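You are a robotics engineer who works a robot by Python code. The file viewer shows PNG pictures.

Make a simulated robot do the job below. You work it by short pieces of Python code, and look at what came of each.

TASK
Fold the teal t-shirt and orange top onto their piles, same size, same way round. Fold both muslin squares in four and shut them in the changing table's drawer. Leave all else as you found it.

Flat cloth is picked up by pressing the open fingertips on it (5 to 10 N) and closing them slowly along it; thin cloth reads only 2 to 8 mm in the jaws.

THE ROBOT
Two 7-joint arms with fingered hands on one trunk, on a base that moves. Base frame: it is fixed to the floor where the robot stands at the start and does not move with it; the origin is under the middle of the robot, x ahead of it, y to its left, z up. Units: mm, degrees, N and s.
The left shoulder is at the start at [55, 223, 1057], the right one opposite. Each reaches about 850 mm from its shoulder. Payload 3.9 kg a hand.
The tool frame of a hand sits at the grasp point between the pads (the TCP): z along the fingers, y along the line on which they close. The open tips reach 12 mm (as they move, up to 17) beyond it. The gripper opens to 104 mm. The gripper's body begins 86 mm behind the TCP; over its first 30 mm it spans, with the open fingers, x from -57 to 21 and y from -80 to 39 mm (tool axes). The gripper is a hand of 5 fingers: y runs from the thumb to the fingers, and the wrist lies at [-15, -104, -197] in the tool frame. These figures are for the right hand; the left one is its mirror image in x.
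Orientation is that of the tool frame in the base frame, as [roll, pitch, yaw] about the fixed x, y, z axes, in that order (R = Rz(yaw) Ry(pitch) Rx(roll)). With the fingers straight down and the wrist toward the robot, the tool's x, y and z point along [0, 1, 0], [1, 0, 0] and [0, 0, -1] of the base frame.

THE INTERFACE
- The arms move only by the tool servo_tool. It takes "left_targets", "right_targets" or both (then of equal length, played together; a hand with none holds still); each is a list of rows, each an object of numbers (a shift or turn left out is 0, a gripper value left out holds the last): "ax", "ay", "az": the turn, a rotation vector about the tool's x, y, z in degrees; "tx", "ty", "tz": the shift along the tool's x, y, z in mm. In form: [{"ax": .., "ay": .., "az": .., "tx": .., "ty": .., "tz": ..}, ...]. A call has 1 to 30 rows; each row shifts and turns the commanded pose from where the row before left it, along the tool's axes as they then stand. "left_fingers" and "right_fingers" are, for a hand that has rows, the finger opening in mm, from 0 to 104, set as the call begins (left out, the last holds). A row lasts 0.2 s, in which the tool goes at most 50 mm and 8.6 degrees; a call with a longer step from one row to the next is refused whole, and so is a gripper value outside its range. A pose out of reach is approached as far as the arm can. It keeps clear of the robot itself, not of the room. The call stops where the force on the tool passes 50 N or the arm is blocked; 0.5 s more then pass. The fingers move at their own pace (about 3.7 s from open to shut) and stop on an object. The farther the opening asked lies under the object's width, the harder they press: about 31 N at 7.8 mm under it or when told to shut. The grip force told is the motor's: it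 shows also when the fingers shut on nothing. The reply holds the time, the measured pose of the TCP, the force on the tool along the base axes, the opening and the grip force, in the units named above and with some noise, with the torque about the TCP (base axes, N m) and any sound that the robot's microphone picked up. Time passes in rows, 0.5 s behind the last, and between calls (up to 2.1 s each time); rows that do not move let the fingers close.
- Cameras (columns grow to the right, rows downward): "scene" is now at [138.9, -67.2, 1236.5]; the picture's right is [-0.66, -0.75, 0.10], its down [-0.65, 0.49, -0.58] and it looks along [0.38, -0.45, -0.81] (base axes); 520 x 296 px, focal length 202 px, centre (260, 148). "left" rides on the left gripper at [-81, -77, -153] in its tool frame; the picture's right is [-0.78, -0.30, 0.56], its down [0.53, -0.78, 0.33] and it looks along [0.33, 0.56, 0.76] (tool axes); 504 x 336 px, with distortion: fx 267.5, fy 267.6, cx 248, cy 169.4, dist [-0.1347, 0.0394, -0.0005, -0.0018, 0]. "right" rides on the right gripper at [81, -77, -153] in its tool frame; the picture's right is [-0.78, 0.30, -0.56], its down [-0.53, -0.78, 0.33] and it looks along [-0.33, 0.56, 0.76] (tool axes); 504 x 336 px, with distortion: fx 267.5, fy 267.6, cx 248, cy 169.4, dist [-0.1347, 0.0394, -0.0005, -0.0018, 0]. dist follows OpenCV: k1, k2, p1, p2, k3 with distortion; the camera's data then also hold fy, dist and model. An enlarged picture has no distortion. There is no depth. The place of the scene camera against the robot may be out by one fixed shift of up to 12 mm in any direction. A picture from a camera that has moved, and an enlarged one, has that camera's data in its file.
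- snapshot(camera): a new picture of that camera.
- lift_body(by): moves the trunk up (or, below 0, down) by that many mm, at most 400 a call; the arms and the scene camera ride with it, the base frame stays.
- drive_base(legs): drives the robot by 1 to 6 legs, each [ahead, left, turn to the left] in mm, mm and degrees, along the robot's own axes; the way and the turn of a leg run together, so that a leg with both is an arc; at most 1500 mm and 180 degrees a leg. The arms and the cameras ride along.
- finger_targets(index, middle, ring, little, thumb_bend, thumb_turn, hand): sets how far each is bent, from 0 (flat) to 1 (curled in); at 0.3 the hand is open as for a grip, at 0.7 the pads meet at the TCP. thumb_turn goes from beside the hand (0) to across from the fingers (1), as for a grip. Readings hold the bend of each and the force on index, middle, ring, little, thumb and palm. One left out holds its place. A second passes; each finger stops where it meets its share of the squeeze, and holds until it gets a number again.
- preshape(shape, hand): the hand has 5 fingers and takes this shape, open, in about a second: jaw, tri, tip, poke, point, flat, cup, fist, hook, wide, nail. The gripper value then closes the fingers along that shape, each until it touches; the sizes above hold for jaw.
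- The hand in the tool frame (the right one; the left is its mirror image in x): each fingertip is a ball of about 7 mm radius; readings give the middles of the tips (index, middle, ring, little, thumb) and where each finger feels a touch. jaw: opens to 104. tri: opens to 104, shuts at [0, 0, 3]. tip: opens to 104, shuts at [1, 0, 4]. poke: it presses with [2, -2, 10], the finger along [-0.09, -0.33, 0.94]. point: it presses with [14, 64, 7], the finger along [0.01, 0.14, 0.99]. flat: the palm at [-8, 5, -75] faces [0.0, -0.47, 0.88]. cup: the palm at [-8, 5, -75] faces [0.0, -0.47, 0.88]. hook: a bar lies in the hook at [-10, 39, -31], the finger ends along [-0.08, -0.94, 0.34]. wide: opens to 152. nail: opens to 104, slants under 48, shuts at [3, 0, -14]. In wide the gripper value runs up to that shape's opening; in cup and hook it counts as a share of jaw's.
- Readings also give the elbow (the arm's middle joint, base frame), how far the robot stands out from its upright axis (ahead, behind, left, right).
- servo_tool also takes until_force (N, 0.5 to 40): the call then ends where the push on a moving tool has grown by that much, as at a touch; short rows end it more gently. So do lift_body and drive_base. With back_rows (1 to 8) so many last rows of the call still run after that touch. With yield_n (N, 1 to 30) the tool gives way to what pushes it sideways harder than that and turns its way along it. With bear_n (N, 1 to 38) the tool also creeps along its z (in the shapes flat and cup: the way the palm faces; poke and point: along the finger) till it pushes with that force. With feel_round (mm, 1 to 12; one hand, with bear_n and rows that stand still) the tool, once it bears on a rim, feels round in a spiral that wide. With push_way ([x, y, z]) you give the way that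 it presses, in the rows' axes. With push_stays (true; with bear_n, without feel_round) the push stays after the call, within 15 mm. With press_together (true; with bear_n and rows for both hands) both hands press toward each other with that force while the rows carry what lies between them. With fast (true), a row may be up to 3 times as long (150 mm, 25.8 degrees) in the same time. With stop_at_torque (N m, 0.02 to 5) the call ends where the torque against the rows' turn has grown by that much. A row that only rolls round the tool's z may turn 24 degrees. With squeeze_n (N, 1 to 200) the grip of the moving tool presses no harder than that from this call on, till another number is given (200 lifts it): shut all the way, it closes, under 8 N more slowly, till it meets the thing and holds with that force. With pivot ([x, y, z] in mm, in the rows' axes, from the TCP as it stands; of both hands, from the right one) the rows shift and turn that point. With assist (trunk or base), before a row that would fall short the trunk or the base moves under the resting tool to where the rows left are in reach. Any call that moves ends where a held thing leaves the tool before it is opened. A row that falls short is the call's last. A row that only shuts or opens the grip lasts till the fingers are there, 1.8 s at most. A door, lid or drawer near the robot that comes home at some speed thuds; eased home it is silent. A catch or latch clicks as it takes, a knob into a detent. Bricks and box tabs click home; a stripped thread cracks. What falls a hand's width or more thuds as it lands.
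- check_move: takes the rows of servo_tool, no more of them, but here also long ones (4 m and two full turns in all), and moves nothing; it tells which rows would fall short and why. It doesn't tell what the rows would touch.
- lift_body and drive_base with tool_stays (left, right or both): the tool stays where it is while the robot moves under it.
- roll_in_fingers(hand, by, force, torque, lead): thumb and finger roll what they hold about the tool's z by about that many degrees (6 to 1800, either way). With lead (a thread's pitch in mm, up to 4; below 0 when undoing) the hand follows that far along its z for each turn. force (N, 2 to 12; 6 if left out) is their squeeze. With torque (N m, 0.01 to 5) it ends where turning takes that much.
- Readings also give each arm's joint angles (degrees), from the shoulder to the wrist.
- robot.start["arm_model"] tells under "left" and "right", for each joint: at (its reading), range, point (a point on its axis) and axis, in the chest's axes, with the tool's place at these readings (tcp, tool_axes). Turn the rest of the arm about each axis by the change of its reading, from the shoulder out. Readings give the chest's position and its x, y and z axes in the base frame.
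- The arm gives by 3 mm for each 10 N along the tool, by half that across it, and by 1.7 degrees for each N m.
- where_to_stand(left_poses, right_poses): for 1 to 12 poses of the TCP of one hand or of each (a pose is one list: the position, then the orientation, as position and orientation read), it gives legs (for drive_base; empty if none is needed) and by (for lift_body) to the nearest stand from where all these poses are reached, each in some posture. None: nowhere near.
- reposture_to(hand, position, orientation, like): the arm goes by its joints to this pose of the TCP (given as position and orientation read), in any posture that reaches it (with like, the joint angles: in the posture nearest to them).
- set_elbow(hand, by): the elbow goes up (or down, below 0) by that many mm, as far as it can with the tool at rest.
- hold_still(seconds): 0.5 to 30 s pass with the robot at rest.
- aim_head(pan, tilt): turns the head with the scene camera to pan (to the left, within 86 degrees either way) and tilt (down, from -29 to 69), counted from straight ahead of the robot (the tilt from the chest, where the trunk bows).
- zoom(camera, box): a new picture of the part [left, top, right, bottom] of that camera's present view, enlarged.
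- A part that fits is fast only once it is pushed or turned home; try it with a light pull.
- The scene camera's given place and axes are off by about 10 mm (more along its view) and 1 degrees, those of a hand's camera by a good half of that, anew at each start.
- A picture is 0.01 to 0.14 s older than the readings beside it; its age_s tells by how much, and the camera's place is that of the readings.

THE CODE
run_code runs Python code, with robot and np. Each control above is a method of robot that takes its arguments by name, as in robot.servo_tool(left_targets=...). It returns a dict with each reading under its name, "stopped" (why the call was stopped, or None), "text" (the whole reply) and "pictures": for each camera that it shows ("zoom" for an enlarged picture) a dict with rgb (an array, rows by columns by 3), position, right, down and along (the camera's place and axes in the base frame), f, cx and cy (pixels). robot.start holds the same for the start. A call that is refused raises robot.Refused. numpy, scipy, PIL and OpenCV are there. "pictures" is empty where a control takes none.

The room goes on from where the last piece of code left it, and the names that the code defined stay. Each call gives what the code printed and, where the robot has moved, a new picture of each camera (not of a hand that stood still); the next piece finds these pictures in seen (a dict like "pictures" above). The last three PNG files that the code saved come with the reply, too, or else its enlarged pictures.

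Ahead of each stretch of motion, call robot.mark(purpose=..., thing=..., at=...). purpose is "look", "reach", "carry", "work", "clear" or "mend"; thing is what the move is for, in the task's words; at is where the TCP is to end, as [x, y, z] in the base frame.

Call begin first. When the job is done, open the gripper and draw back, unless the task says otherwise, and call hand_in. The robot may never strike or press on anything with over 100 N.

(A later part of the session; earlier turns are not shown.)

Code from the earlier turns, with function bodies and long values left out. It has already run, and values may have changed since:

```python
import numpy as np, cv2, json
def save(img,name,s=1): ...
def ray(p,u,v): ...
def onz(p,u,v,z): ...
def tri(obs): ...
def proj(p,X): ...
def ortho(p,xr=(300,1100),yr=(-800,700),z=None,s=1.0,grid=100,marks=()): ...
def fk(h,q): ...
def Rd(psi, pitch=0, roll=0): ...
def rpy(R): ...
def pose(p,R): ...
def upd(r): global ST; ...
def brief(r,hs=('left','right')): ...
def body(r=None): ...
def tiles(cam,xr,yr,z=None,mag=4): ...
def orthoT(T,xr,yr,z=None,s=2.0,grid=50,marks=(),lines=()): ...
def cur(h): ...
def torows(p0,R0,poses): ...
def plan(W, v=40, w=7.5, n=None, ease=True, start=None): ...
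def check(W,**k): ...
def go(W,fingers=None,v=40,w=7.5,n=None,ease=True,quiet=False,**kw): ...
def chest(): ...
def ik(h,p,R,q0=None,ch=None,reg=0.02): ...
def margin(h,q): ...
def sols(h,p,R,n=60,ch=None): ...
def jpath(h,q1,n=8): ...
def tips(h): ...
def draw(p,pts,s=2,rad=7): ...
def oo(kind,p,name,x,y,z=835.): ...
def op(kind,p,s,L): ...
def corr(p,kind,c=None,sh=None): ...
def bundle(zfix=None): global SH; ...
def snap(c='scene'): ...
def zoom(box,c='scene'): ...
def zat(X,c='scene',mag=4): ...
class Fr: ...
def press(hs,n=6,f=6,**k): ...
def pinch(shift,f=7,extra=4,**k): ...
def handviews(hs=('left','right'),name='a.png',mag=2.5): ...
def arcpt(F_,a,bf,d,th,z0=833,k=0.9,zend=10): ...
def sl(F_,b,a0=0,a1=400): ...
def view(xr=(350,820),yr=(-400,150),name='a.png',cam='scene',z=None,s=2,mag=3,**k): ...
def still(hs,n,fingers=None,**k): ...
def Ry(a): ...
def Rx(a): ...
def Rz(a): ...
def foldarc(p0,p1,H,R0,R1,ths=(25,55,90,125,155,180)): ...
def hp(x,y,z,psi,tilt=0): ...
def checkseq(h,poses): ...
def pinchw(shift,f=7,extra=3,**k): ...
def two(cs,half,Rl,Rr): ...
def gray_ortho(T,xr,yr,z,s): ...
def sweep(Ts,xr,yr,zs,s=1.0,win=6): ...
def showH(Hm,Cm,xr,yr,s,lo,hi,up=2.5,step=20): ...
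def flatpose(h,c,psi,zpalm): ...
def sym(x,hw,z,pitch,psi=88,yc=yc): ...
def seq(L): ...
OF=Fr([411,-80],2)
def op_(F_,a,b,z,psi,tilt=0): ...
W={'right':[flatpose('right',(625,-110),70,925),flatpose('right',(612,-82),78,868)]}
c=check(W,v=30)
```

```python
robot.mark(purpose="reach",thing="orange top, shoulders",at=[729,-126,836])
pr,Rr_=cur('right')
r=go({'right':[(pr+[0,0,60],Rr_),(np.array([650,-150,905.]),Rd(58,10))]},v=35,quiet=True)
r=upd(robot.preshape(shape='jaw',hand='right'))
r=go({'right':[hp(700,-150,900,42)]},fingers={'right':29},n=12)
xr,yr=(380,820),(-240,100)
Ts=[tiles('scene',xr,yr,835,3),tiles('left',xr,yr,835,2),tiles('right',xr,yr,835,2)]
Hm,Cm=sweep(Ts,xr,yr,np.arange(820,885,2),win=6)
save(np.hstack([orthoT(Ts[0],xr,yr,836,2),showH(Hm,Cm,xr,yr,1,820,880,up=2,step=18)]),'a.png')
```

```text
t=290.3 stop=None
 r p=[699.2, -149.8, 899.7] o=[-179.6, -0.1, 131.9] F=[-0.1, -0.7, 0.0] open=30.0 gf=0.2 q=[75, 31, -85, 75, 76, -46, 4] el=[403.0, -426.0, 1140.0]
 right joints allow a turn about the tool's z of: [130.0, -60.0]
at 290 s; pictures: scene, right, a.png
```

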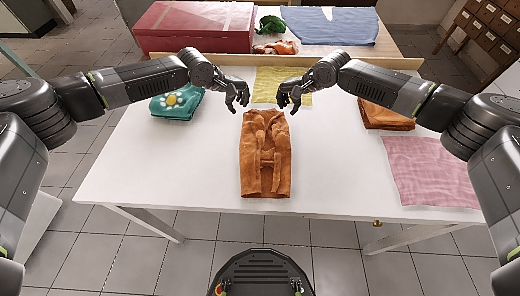

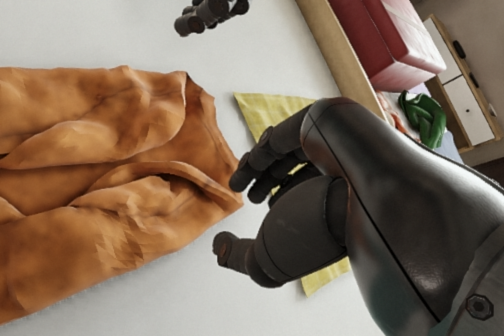

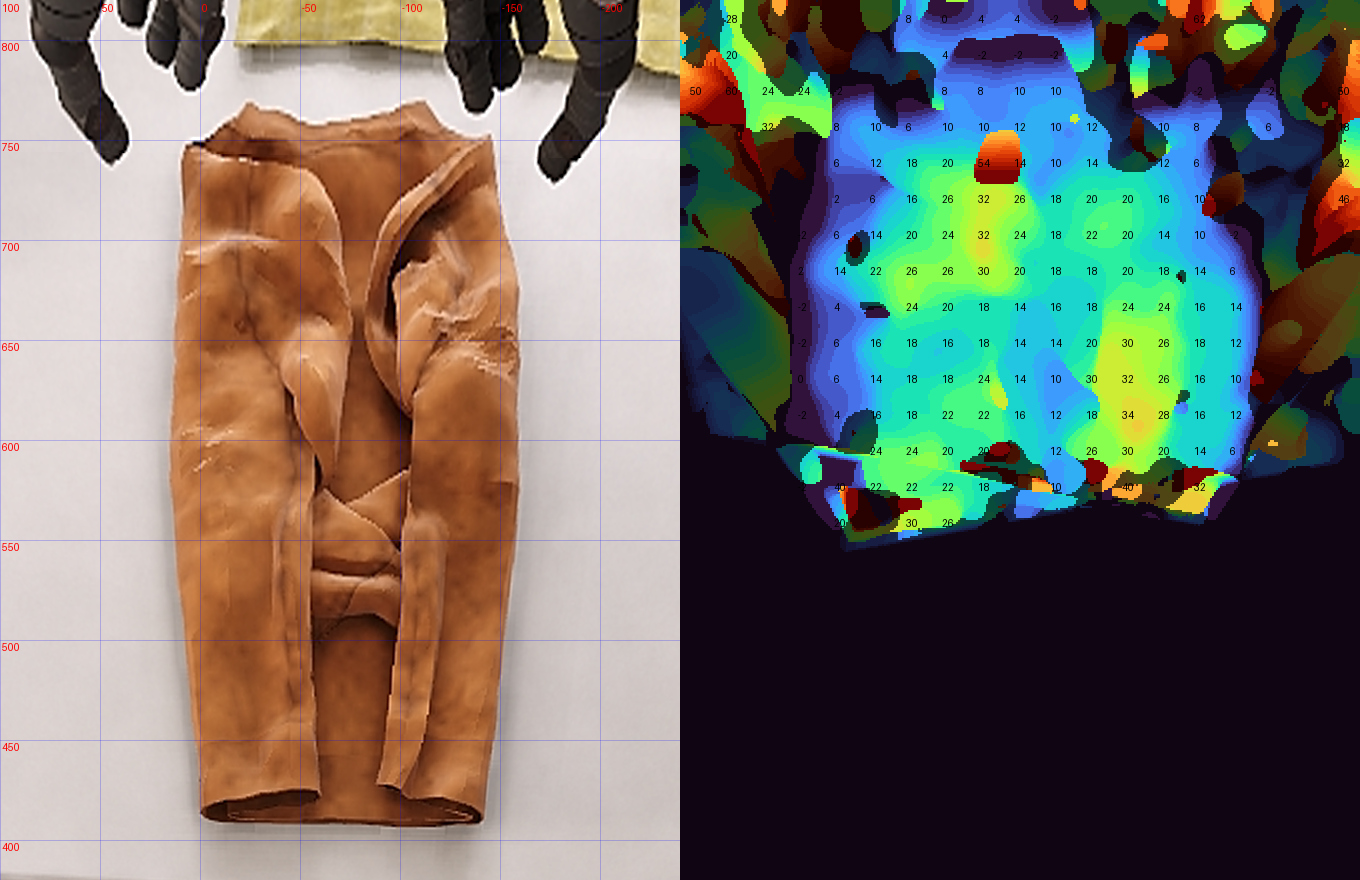

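```python
RL2,RR2=Rd(-35),Rd(37)
W={'left':[([727,-14,872],RL2),([727,-15,842],RL2)],'right':[([731,-126,872],RR2),([731,-125,842],RR2)]}
c=check(W,v=28)
if 'every row' in c['text']:
    r=go(W,v=28,quiet=True)
    r=press(['left','right'],n=5)
    robot.mark(purpose="work",thing="orange top, fold in half",at=[436,-16,865])
    r=pinchw({'left':[-10,3],'right':[-10,-3]})
    handviews(name='b.png',mag=2)
    A={'left':foldarc(cur('left')[0],[436,-13,866],118,cur('left')[1],Ry(-18)@Rd(-42),ths=(22,45,70,95,125,155,180)),'right':foldarc(cur('right')[0],[436,-129,866],118,cur('right')[1],Ry(-18)@Rd(42),ths=(22,45,70,95,125,155,180))}
    c=check(A,v=25)
    r=go({h:A[h][:4] for h in A},v=25)
    view(xr=(340,760),yr=(-260,120),z=832,s=2)
    handviews(name='c.png',mag=1)
```

```text
4 rows: every row is in reach
left fingertips at the last pose, as now bent (base frame): [[742.0, -32.0, 838.0], [751.0, -18.0, 838.0], [762.0, -5.0, 842.0], [772.0, 5.0, 854.0], [708.0, -2.0, 839.0]]
right fingertips at the last pose, as now bent (base frame): [[745.0, -107.0, 838.0], [756.0, -121.0, 838.0], [766.0, -134.0, 842.0], [776.0, -144.0, 854.0], [714.0, -138.0, 839.0]]
t=293.2 stop=None
 l p=[726.7, -15.3, 834.8] o=[-179.8, -0.1, 55.0] F=[-0.3, -0.1, 6.7] open=30.0 gf=0.1 q=[74, 16, -95, 58, 72, -37, 15] el=[428.0, 243.0, 1123.0]
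 r p=[731.6, -125.0, 834.2] o=[179.7, -0.2, 127.2] F=[0.1, -1.1, 6.5] open=29.3 gf=0.0 q=[70, 20, -87, 58, 74, -39, 3] el=[416.0, -370.0, 1109.0]
 left_mean force: [0.05, -0.21, 2.58]
 right_mean force: [0.1, -1.02, 2.27]
 left joints allow a turn about the tool's z of: [40.0, -90.0]
 right joints allow a turn about the tool's z of: [100.0, -40.0]
   left [0.0, 0.1, 0.0, 0.0, 0.0, 0.0] [[-5.2, 21.7, 4.5], [10.8, 22.6, 4.2], [28.2, 23.1, 0.3], [42.0, 25.5, -11.6], [-0.8, -22.5, 3.1]]
   right [0.1, 0.0, 0.1, 0.0, 0.0, 0.1] [[6.2, 21.6, 4.1], [-10.5, 22.2, 3.9], [-27.6, 22.6, -0.5], [-42.1, 24.0, -12.4], [0.1, -21.8, 2.7]]
t=295.4 stop=None
 l p=[716.9, -12.9, 835.1] o=[179.9, -0.1, 54.9] F=[-0.5, -1.4, 6.3] open=0.0 gf=30.2 q=[74, 18, -95, 63, 69, -37, 18] el=[424.9, 255.0, 1123.0]
 r p=[721.3, -126.2, 834.4] o=[179.5, -0.2, 127.4] F=[0.1, 0.1, 5.7] open=0.0 gf=30.7 q=[70, 22, -88, 62, 72, -39, 6] el=[413.0, -381.0, 1108.0]
 left_mean force: [0.3, -1.67, 6.7]
 right_mean force: [0.63, 0.15, 6.86]
 left joints allow a turn about the tool's z of: [40.0, -100.0]
 right joints allow a turn about the tool's z of: [100.0, -40.0]
   left [0.1, 0.0, 0.1, 0.0, 0.0, 0.1] [[-6.8, 3.6, 4.6], [14.3, 2.1, 3.8], [27.8, -0.1, 1.3], [42.4, 2.7, -12.6], [1.5, -5.1, 3.1]]
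   right [0.0, 0.0, 0.0, 0.1, 0.0, 0.0] [[6.8, 3.4, 4.1], [-12.8, 4.1, 3.8], [-27.9, 0.1, 0.6], [-42.1, 1.9, -12.2], [-1.2, -6.7, 4.0]]
20 rows: every row is in reach
left fingertips at the last pose, as now bent (base frame): [[436.0, -21.0, 858.0], [449.0, -4.0, 863.0], [454.0, 8.0, 868.0], [461.0, 18.0, 884.0], [435.0, -8.0, 859.0]]
right fingertips at the last pose, as now bent (base frame): [[435.0, -122.0, 858.0], [449.0, -136.0, 863.0], [454.0, -150.0, 869.0], [461.0, -159.0, 884.0], [434.0, -134.0, 859.0]]
t=298.1 stop=None
 l p=[564.4, -11.6, 966.5] o=[173.0, -6.3, 52.0] F=[0.1, -0.8, 0.4] open=0.0 gf=31.0 q=[82, 38, -93, 118, 42, -59, 52] el=[389.0, 357.0, 1177.0]
 r p=[566.4, -127.9, 966.0] o=[173.0, 6.4, 129.1] F=[0.3, -0.7, -0.3] open=0.0 gf=31.3 q=[75, 44, -85, 119, 44, -59, 42] el=[362.0, -490.0, 1154.0]
 left joints allow a turn about the tool's z of: [200.0, -120.0]
 right joints allow a turn about the tool's z of: [130.0, -200.0]
at 298 s; pictures: scene, right, left, b.png, a.png, c.png
```

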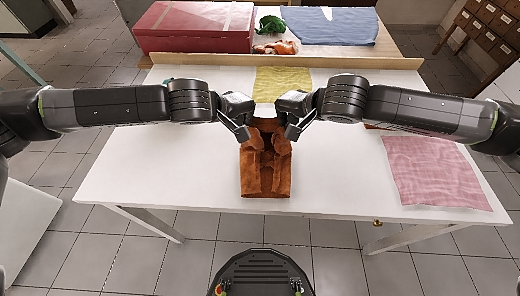

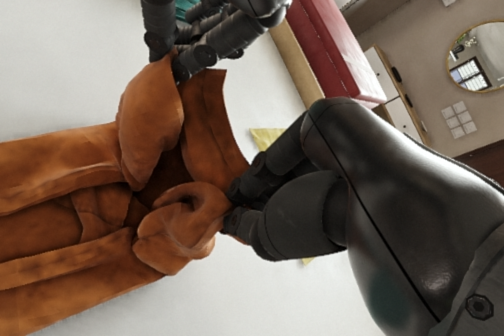

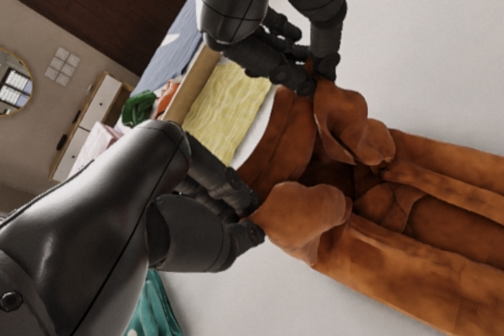

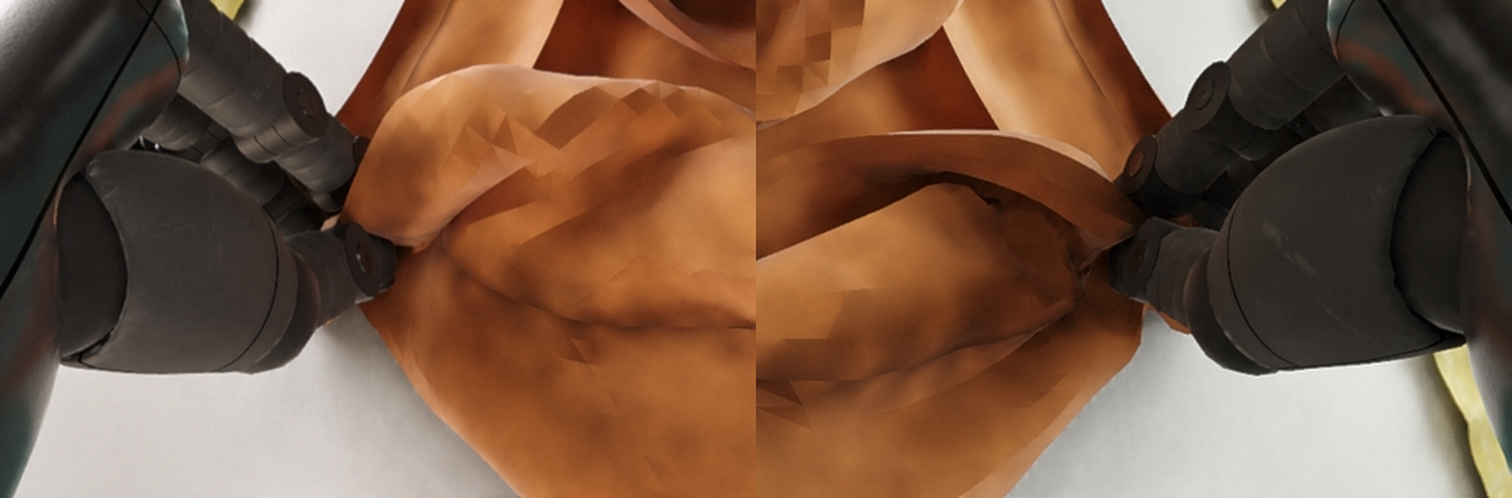

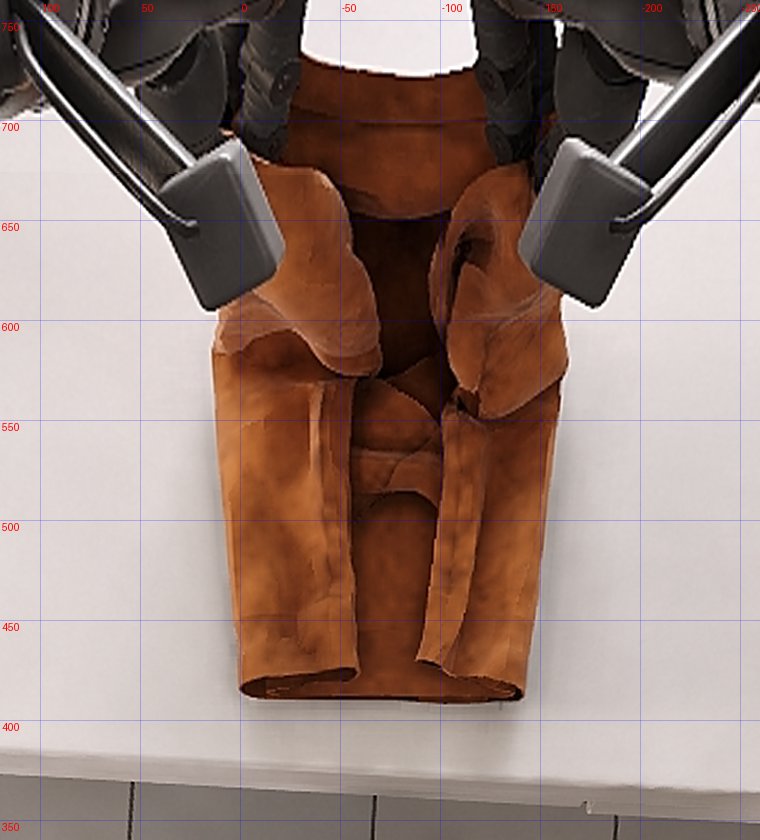

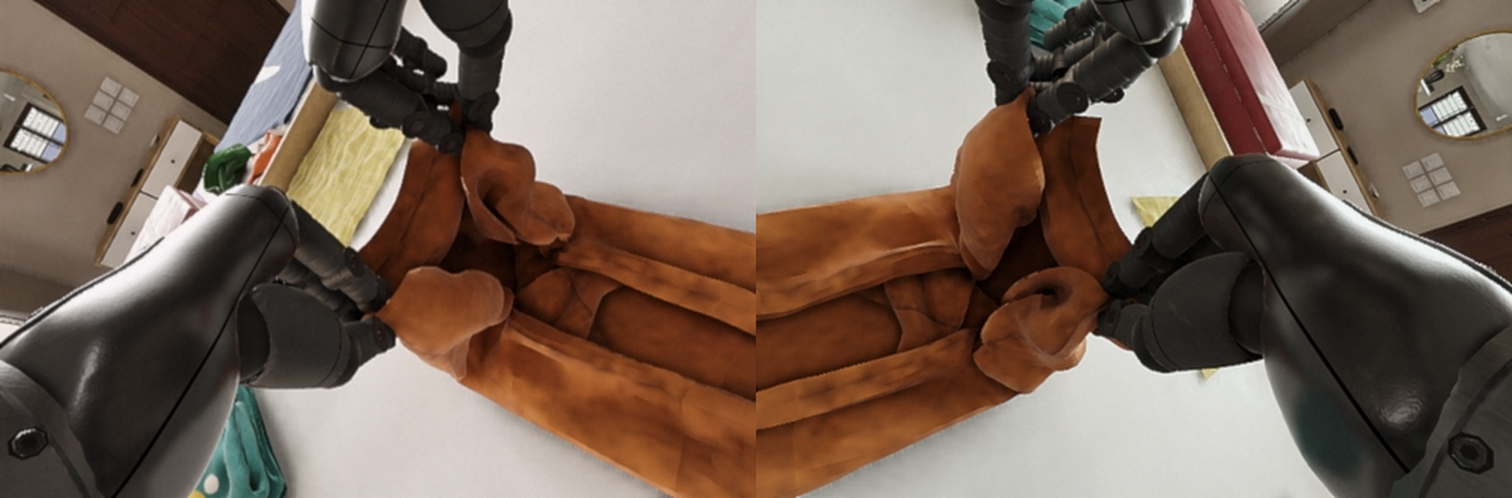

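```python
r=go({h:A[h][4:] for h in A},v=25)
view(xr=(340,680),yr=(-240,100),z=845,s=2.5)
handviews(name='c.png',mag=1)
```

```text
t=301.4 stop=None
 l p=[436.8, -13.1, 866.1] o=[166.3, -11.6, 49.3] F=[0.2, -0.8, 1.2] open=0.0 gf=30.8 q=[61, 40, -105, 134, -2, -69, 67] el=[347.0, 366.0, 1083.0]
 r p=[437.2, -128.6, 865.8] o=[166.3, 11.8, 130.8] F=[-0.1, -0.7, 0.2] open=0.0 gf=31.0 q=[52, 49, -96, 136, -2, -63, 59] el=[300.0, -511.0, 1074.0]
 left joints allow a turn about the tool's z of: [70.0, -100.0]
 right joints allow a turn about the tool's z of: [100.0, -70.0]
at 302 s; pictures: scene, right, left, a.png, c.png
```

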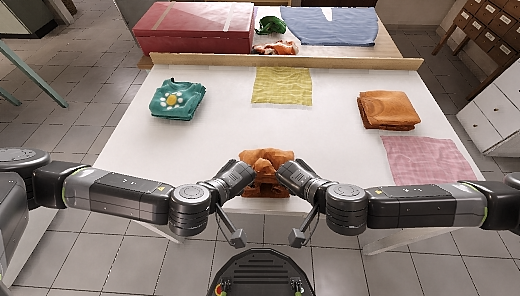

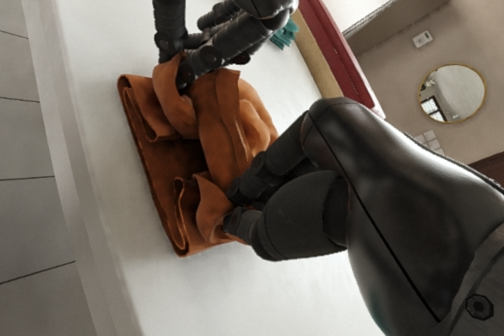

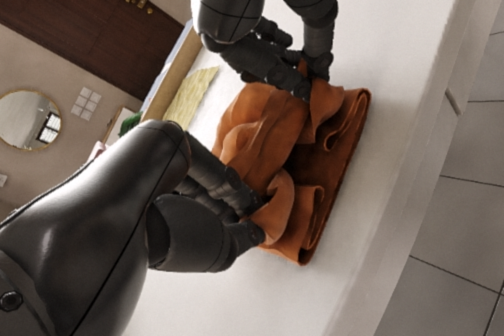

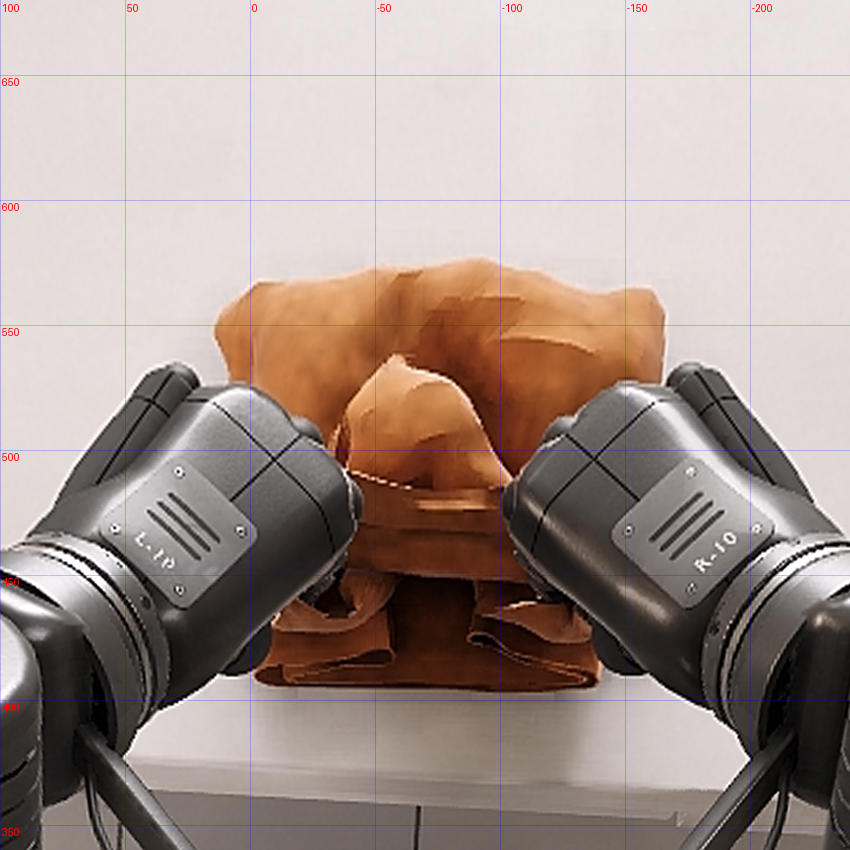

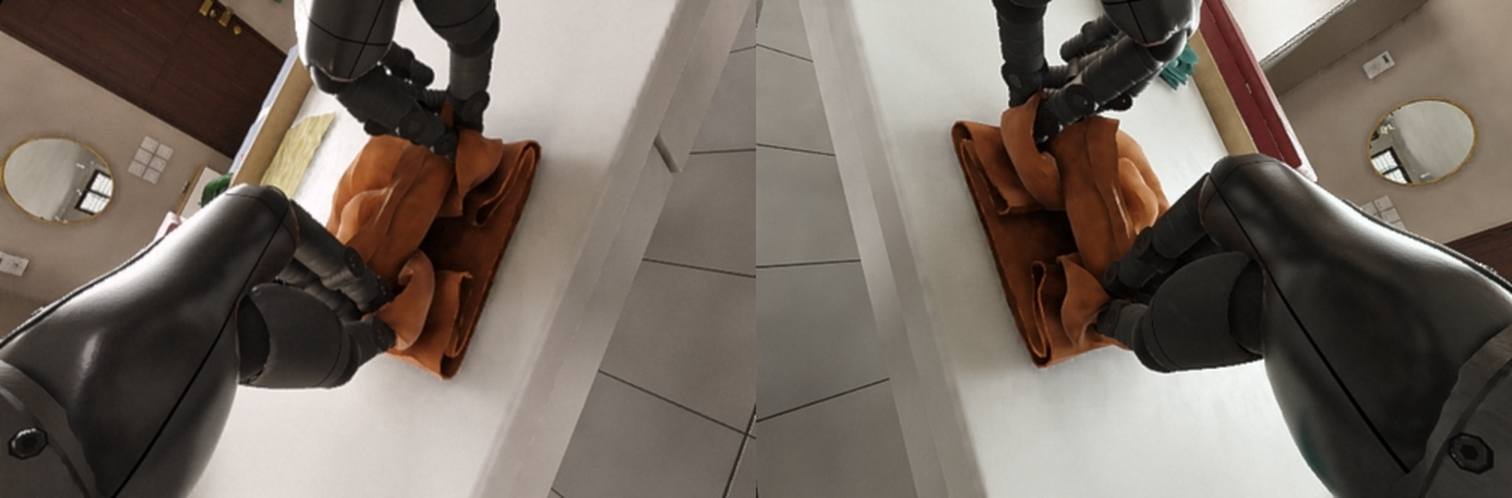

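```python
robot.mark(purpose="clear",thing="orange top, shoulders",at=[450,-240,920])
W={'left':[hp(432,-12,865,-44,17),hp(398,-16,866,-52,4),hp(392,-8,888,-60,0),hp(440,80,925,-70,0)],
   'right':[hp(432,-130,865,44,17),hp(398,-126,866,52,4),hp(392,-134,888,60,0),hp(450,-225,925,75,0)]}
c=check(W,v=20)
if 'every row' in c['text']:
    r=still(['left','right'],4,{'left':24,'right':24})
    r=go(W,v=20)
    xr,yr=(350,630),(-210,70)
    Ts=[tiles('scene',xr,yr,850,4),tiles('left',xr,yr,850,2),tiles('right',xr,yr,850,2)]
    Hm,Cm=sweep(Ts,xr,yr,np.arange(820,915,2),win=6)
    save(np.hstack([orthoT(Ts[0],xr,yr,850,2.5),showH(Hm,Cm,xr,yr,1,820,900,up=2.5,step=18)]),'a.png')
    save(np.hstack([zat([485,-72,850],c_,1.8)['rgb'] for c_ in ('left','right')]),'b.png',1.5)
```

```text
12 rows: every row is in reach
left fingertips at the last pose, as now bent (base frame): [[434.0, 72.0, 920.0], [453.0, 82.0, 921.0], [465.0, 90.0, 925.0], [480.0, 92.0, 937.0], [439.0, 85.0, 922.0]]
right fingertips at the last pose, as now bent (base frame): [[443.0, -220.0, 921.0], [462.0, -226.0, 921.0], [475.0, -233.0, 925.0], [490.0, -234.0, 937.0], [448.0, -231.0, 922.0]]
t=307.5 stop=None
 l p=[439.6, 79.7, 924.3] o=[179.9, 0.0, 20.0] F=[-0.6, -0.2, 0.2] open=27.2 gf=0.0 q=[99, 59, -120, 128, 77, -32, 1] el=[305.0, 442.0, 1234.0]
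 r p=[448.5, -224.3, 924.5] o=[179.8, -0.1, 164.9] F=[0.1, -0.6, 0.1] open=24.8 gf=0.1 q=[87, 67, -105, 124, 93, -40, -24] el=[268.0, -569.0, 1203.0]
 left joints allow a turn about the tool's z of: [190.0, -140.0]
 right joints allow a turn about the tool's z of: [150.0, -180.0]
at 308 s; pictures: scene, right, left, a.png, b.png
```

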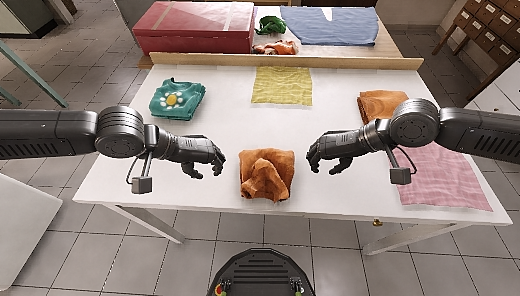

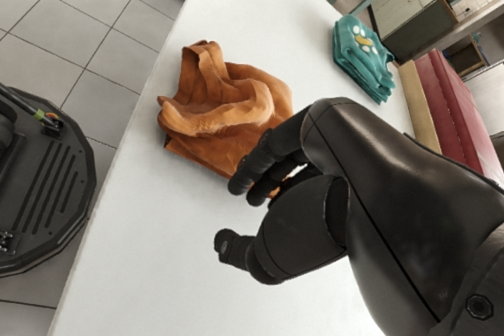

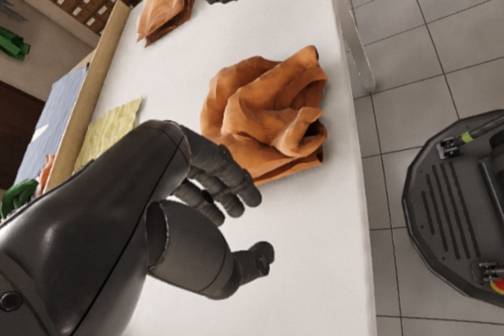

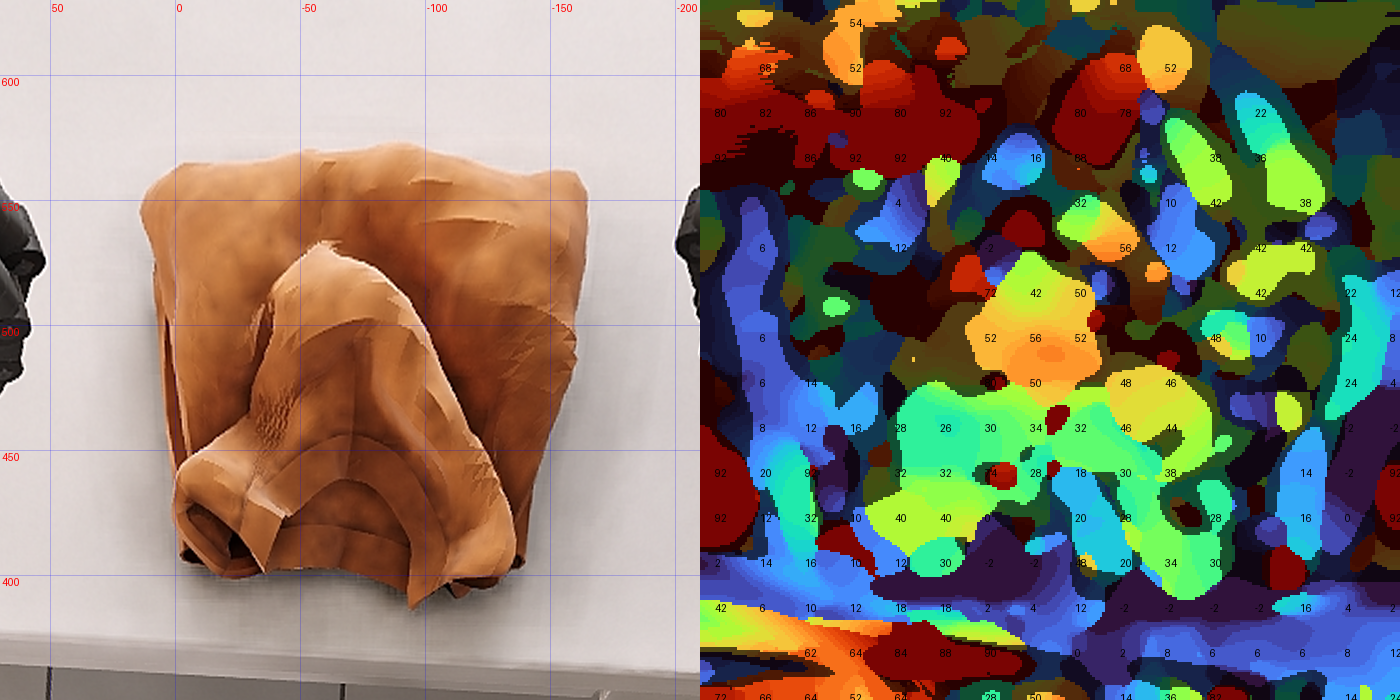

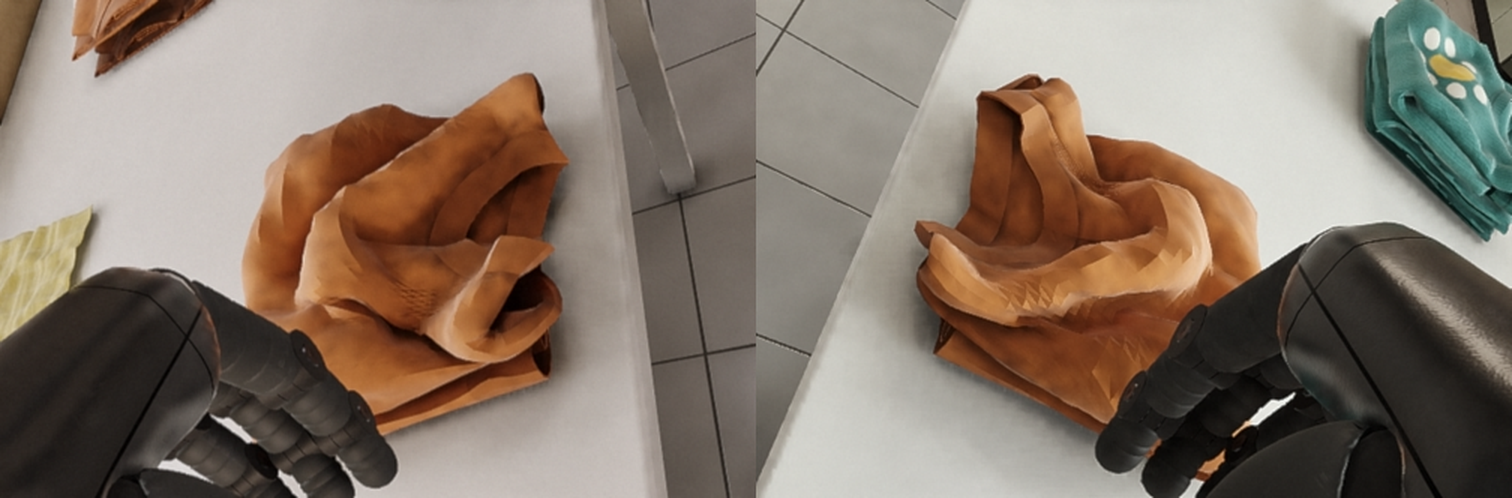

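```python
robot.mark(purpose="work",thing="folded orange top, smooth the front",at=[436,40,795])
r=upd(robot.preshape(shape='flat',hand='left'));r=upd(robot.preshape(shape='flat',hand='right'))
W={'left':[(np.array([437,55,880.]),Rd(-84,14)),(np.array([436,38,832.]),Rd(-88,22))],'right':[(np.array([437,-195,880.]),Rd(86,14)),(np.array([436,-178,832.]),Rd(88,22))]}
c=check(W,v=28)
if 'every row' in c['text']:
    r=go(W,v=28)
    r=press(['left','right'],n=13,f=5)
    save(zat([470,-70,845],mag=3)['rgb'],'b.png',2)
```

```text
6 rows: every row is in reach
left fingertips at the last pose, as now bent (base frame): [[427.0, -42.0, 891.0], [450.0, -52.0, 890.0], [472.0, -43.0, 891.0], [493.0, -17.0, 895.0], [396.0, 2.0, 896.0]]
right fingertips at the last pose, as now bent (base frame): [[428.0, -101.0, 883.0], [450.0, -91.0, 881.0], [471.0, -99.0, 888.0], [493.0, -128.0, 887.0], [392.0, -144.0, 895.0]]
t=311.1 stop=None
 l p=[435.6, 38.0, 831.2] o=[158.3, 0.0, 1.9] F=[-0.5, -0.9, 0.0] open=96.0 gf=0.1 q=[59, 56, -97, 108, 131, -26, -83] el=[291.0, 431.0, 1113.0]
 r p=[436.2, -178.5, 831.7] o=[158.1, 0.2, 178.0] F=[0.2, -0.4, 0.1] open=0.0 gf=0.1 q=[56, 60, -93, 106, 134, -31, -89] el=[267.0, -552.0, 1116.0]
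 left joints allow a turn about the tool's z of: [220.0, -70.0]
 right joints allow a turn about the tool's z of: [70.0, -210.0]
t=314.2 stop=None
 l p=[435.4, 41.2, 805.3] o=[158.4, 0.0, 1.9] F=[-0.1, -1.0, 0.0] open=96.0 gf=0.1 q=[54, 55, -95, 104, 132, -27, -88] el=[287.0, 426.0, 1096.0]
 r p=[436.4, -181.8, 804.9] o=[158.2, 0.2, 178.0] F=[0.0, -0.7, 0.2] open=0.0 gf=0.1 q=[52, 59, -91, 102, 135, -32, -94] el=[266.0, -546.0, 1100.0]
 left_mean force: [-0.26, -0.86, -0.03]
 right_mean force: [0.2, -0.68, -0.04]
 left joints allow a turn about the tool's z of: [220.0, -70.0]
 right joints allow a turn about the tool's z of: [80.0, -210.0]
   left [0.0, 0.0, 0.0, 0.0, 0.1, 0.0] [[-12.1, 96.3, -25.0], [11.2, 105.9, -19.6], [33.4, 98.3, -23.7], [54.9, 75.5, -37.1], [-41.2, 56.4, -46.8]]
   right [0.0, 0.0, 0.1, 0.0, 0.0, 0.0] [[11.6, 95.9, -23.1], [-9.9, 106.0, -20.1], [-31.8, 98.0, -24.5], [-54.9, 75.7, -36.2], [40.3, 57.1, -46.6]]
at 314 s; pictures: scene, right, left, b.png
```

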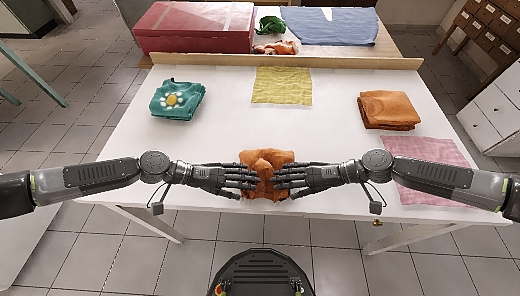

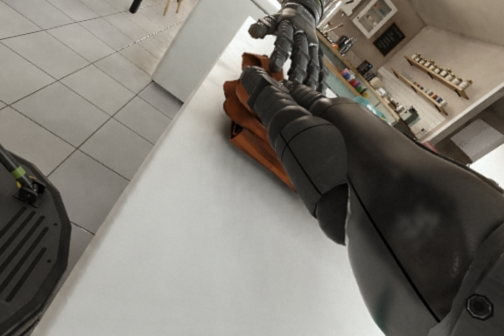

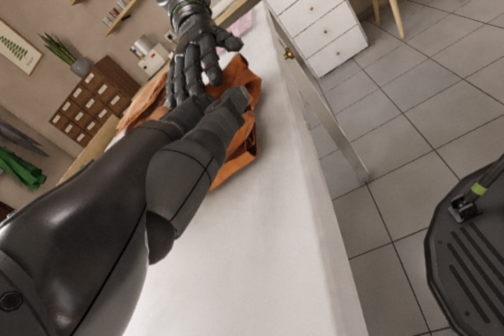

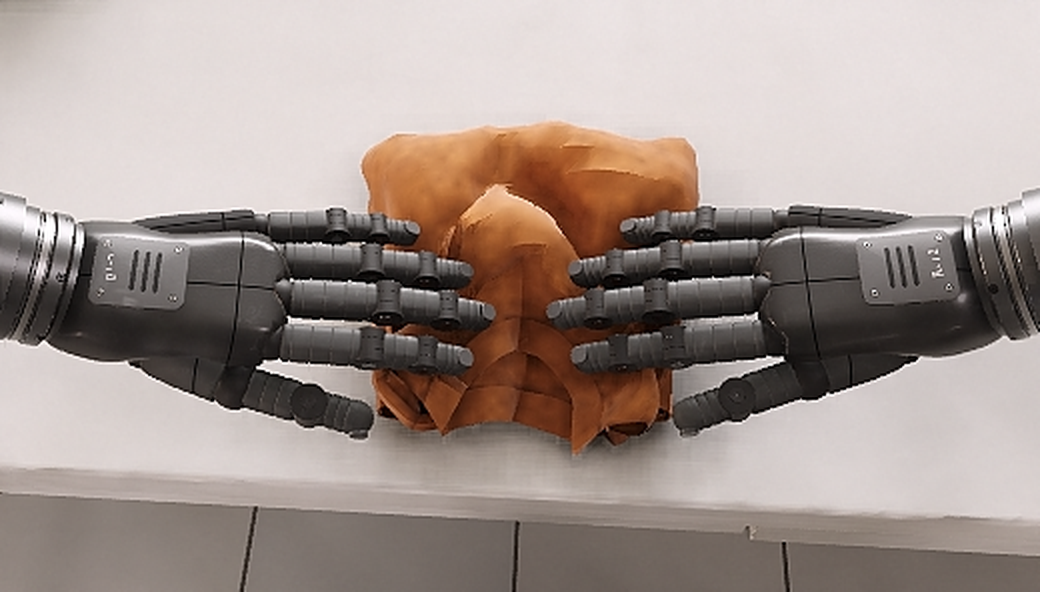

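```python
pl,Rl=cur('left');pr,Rr_=cur('right')
W={'left':[(pl+[0,3,-13],Rl),(pl+[-2,17,-21],Rl)],'right':[(pr+[0,-3,-13],Rr_),(pr+[-2,-17,-21],Rr_)]}
r=go(W,n=7,until_force=15)
save(zat([470,-70,845],mag=3)['rgb'],'b.png',2)
robot.mark(purpose="clear",thing="folded orange top",at=[450,130,880])
pl,Rl=cur('left');pr,Rr_=cur('right')
W={'left':[(pl+[0,2,45],Rl),(np.array([450,130,890.]),Rd(-75,10))],'right':[(pr+[0,-2,45],Rr_),(np.array([480,-255,870.]),Rd(105,24))]}
r=go(W,v=28)
save(orthoT(tiles('scene',xr,yr,850,4),xr,yr,850,2.5),'a.png')
save(np.hstack([zat([485,-72,850],c_,1.8)['rgb'] for c_ in ('left','right')]),'c.png',1.5)
```

```text
t=318.3 stop=None
 l p=[433.5, 58.1, 784.5] o=[158.3, -0.1, 1.9] F=[-0.4, -1.6, 0.5] open=96.0 gf=0.1 q=[49, 55, -91, 100, 134, -30, -94] el=[275.0, 428.0, 1084.0]
 r p=[433.7, -198.5, 784.8] o=[158.2, 0.3, 178.1] F=[-0.1, 0.2, 1.5] open=0.0 gf=0.0 q=[47, 59, -88, 99, 138, -34, -99] el=[257.0, -547.0, 1091.0]
 left joints allow a turn about the tool's z of: [220.0, -80.0]
 right joints allow a turn about the tool's z of: [80.0, -210.0]
t=320.2 stop=None
 l p=[450.3, 129.8, 889.2] o=[169.8, 0.0, 15.1] F=[-0.1, -0.8, 0.1] open=96.0 gf=0.1 q=[78, 71, -106, 119, 109, -28, -50] el=[242.0, 474.0, 1186.0]
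 r p=[480.5, -255.1, 869.6] o=[155.7, -0.2, -165.2] F=[-0.4, -0.7, 0.0] open=96.0 gf=0.1 q=[60, 58, -84, 85, 141, -68, -103] el=[287.0, -543.0, 1122.0]
 left joints allow a turn about the tool's z of: [180.0, -10.0]
 right joints allow a turn about the tool's z of: [60.0, -110.0]
at 320 s; pictures: scene, right, left, b.png, a.png, c.png
```

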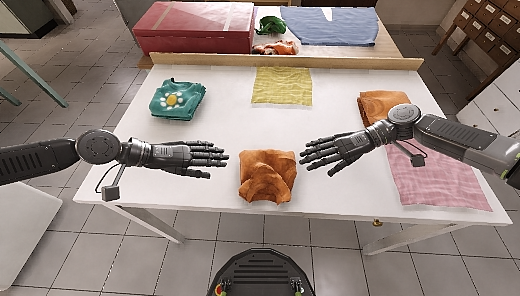

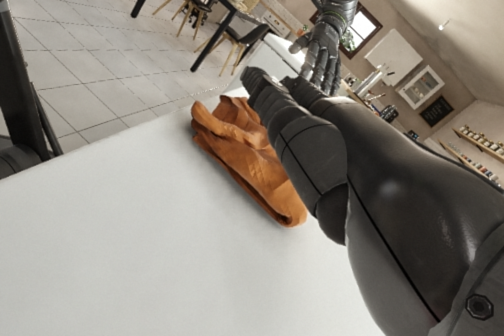

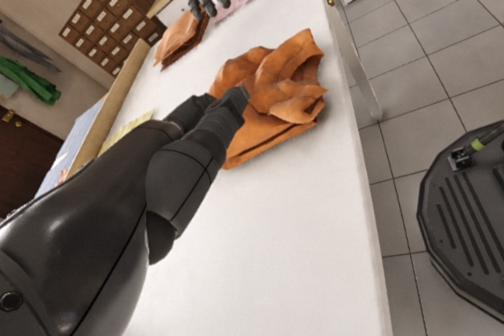

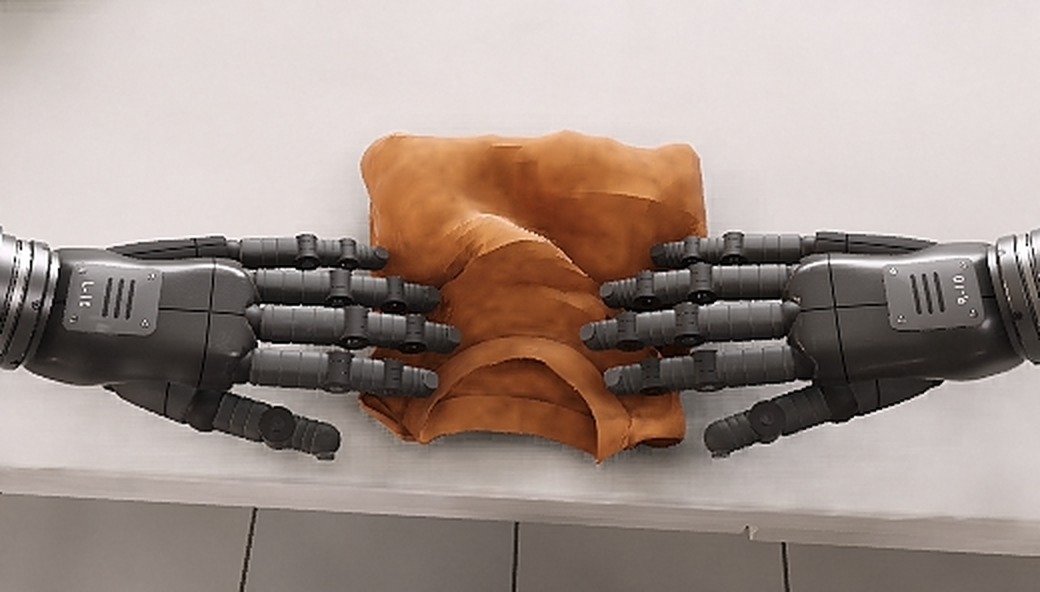

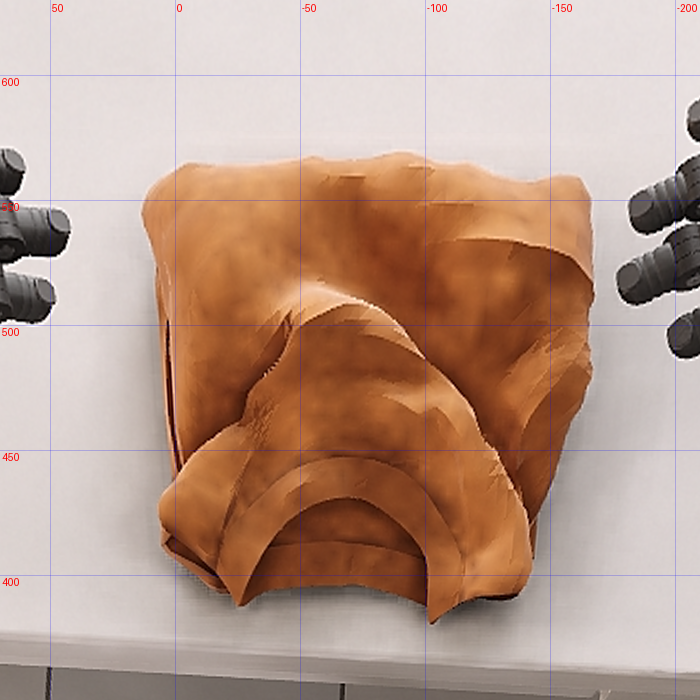

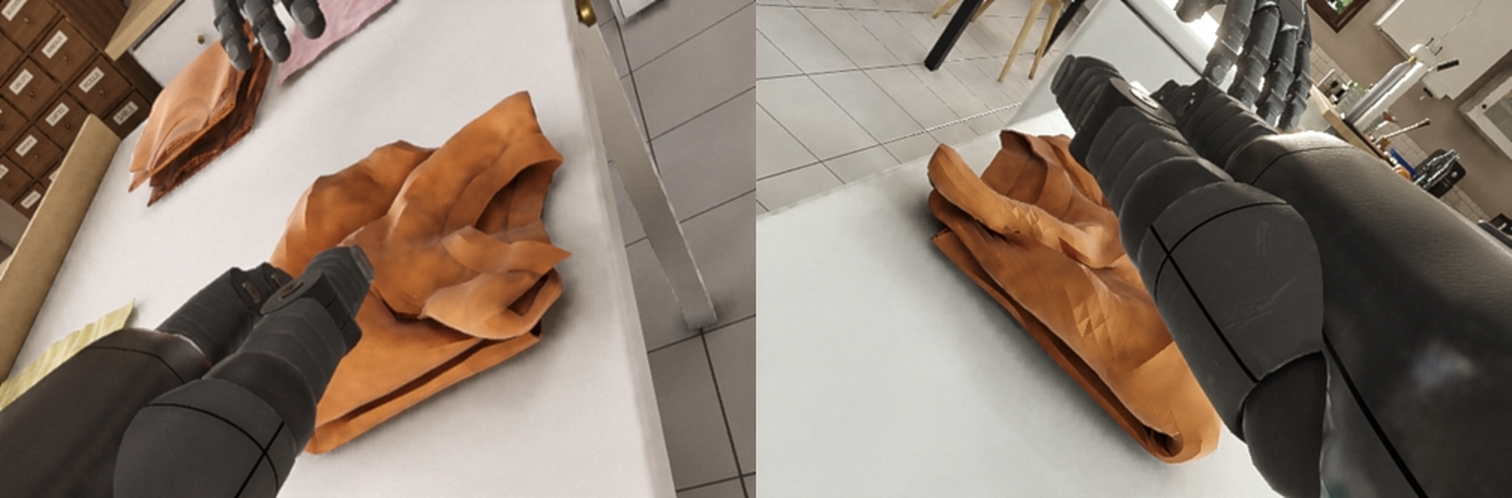

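```python
robot.mark(purpose="work",thing="folded orange top, press flat",at=flatpose('right',(488,-84),108,850)[0].tolist())
W={'right':[flatpose('right',(490,-110),108,925),flatpose('right',(488,-84),108,880)]}
tw=[flatpose('right',(515,-105),65,843),flatpose('right',(545,-150),17,843)]
checkseq('right',W['right']+tw)
r=go(W,v=30)
r=press(['right'],n=13,f=20)
save(zat([470,-70,845],mag=2.5)['rgb'],'b.png',2)
```

```text
every row is in reach
t=322.4 stop=None
 r p=[477.5, -98.3, 810.9] o=[152.5, -0.1, -162.1] F=[-0.2, -0.7, 0.1] open=0.0 gf=0.1 q=[56, 37, -87, 79, 139, -56, -101] el=[346.0, -458.0, 1063.0]
 right joints allow a turn about the tool's z of: [90.0, -110.0]
t=325.4 stop=None
 r p=[478.2, -97.6, 769.1] o=[151.6, 0.7, -162.2] F=[-0.3, -2.9, 18.7] open=96.0 gf=0.0 q=[50, 33, -85, 71, 138, -58, -108] el=[340.0, -438.0, 1036.0]
 left_mean force: [-0.21, -0.58, 0.1]
 right_mean force: [-0.08, -1.27, 6.51]
 right joints allow a turn about the tool's z of: [90.0, -100.0]
   right [0.0, 0.0, 0.0, 0.1, 0.1, 0.0] [[13.0, 96.5, -25.2], [-11.2, 107.3, -20.4], [-32.8, 97.5, -24.1], [-55.3, 76.1, -36.4], [40.3, 57.1, -46.6]]
at 325 s; pictures: scene, right, b.png
```

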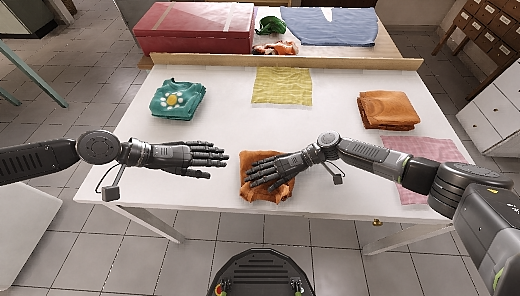

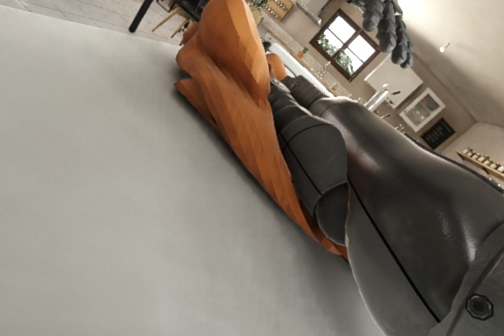

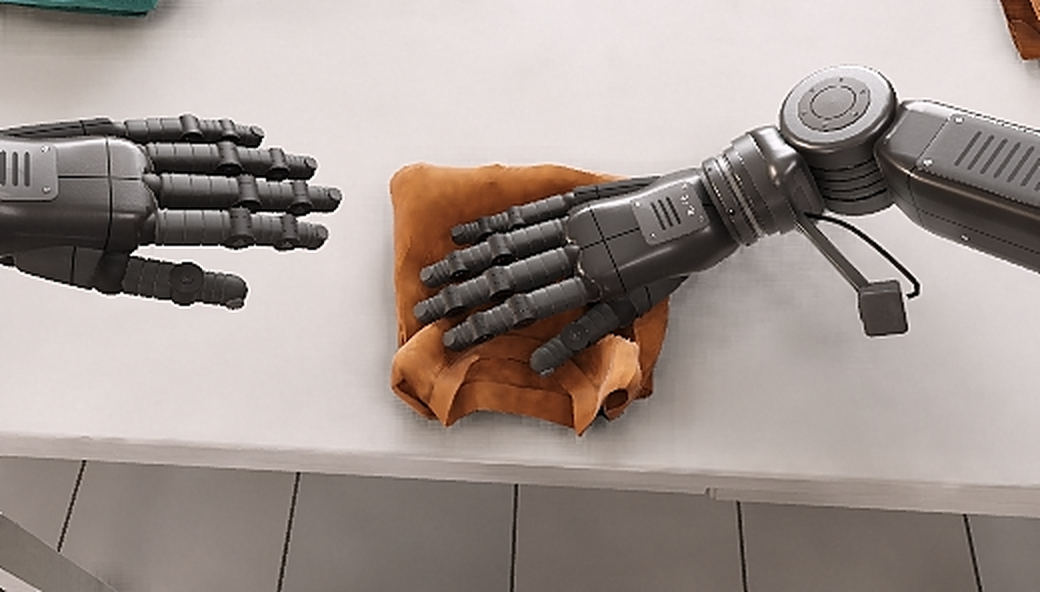

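```python
robot.mark(purpose="work",thing="folded orange top, turn it a quarter round",at=flatpose('right',(545,-150),15,839)[0].tolist())
W={'right':[flatpose('right',(512,-100),68,838),flatpose('right',(545,-150),15,838)]}
r=go(W,w=6,bear_n=7)
save(zat([530,-130,845],mag=2.5)['rgb'],'b.png',2)
robot.mark(purpose="clear",thing="folded orange top",at=[520,-290,900])
pr,Rr_=cur('right')
r=go({'right':[(pr+[0,0,60],Rr_),(np.array([525,-300,915.]),Rd(55,8))]},v=32)
xr,yr=(400,700),(-300,0)
Ts=[tiles('scene',xr,yr,850,4),tiles('left',xr,yr,850,2),tiles('right',xr,yr,850,2)]
Hm,Cm=sweep(Ts,xr,yr,np.arange(820,900,2),win=6)
save(np.hstack([orthoT(Ts[0],xr,yr,845,2.5),showH(Hm,Cm,xr,yr,1,820,900,up=2.5,step=18)]),'a.png')
save(np.hstack([zat([545,-150,850],c_,1.8)['rgb'] for c_ in ('left','right')]),'c.png',1.5)
```

```text
t=329.8 stop=None
 r p=[530.1, -136.8, 771.6] o=[152.0, 1.1, 105.6] F=[-0.9, 1.1, 6.4] open=0.0 gf=0.1 q=[38, 40, -92, 107, 147, 57, -84] el=[281.0, -471.0, 1009.0]
 right joints allow a turn about the tool's z of: [150.0, -300.0]
t=332.6 stop=None
 r p=[530.2, -209.1, 892.2] o=[164.6, 1.3, 129.9] F=[0.2, -0.7, -0.3] open=0.0 gf=0.0 q=[107, 50, -146, 122, 164, 26, -70] el=[336.0, -520.0, 1264.0]
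 right hand out of reach, approached as far as the arm can: row 7 (row 7: joint 3, 5 at its end (1 is at the shoulder); short by 12.0 mm and 2.0 degrees)
 right joints allow a turn about the tool's z of: [0.0, -220.0]
at 333 s; pictures: scene, right, b.png, a.png, c.png
```

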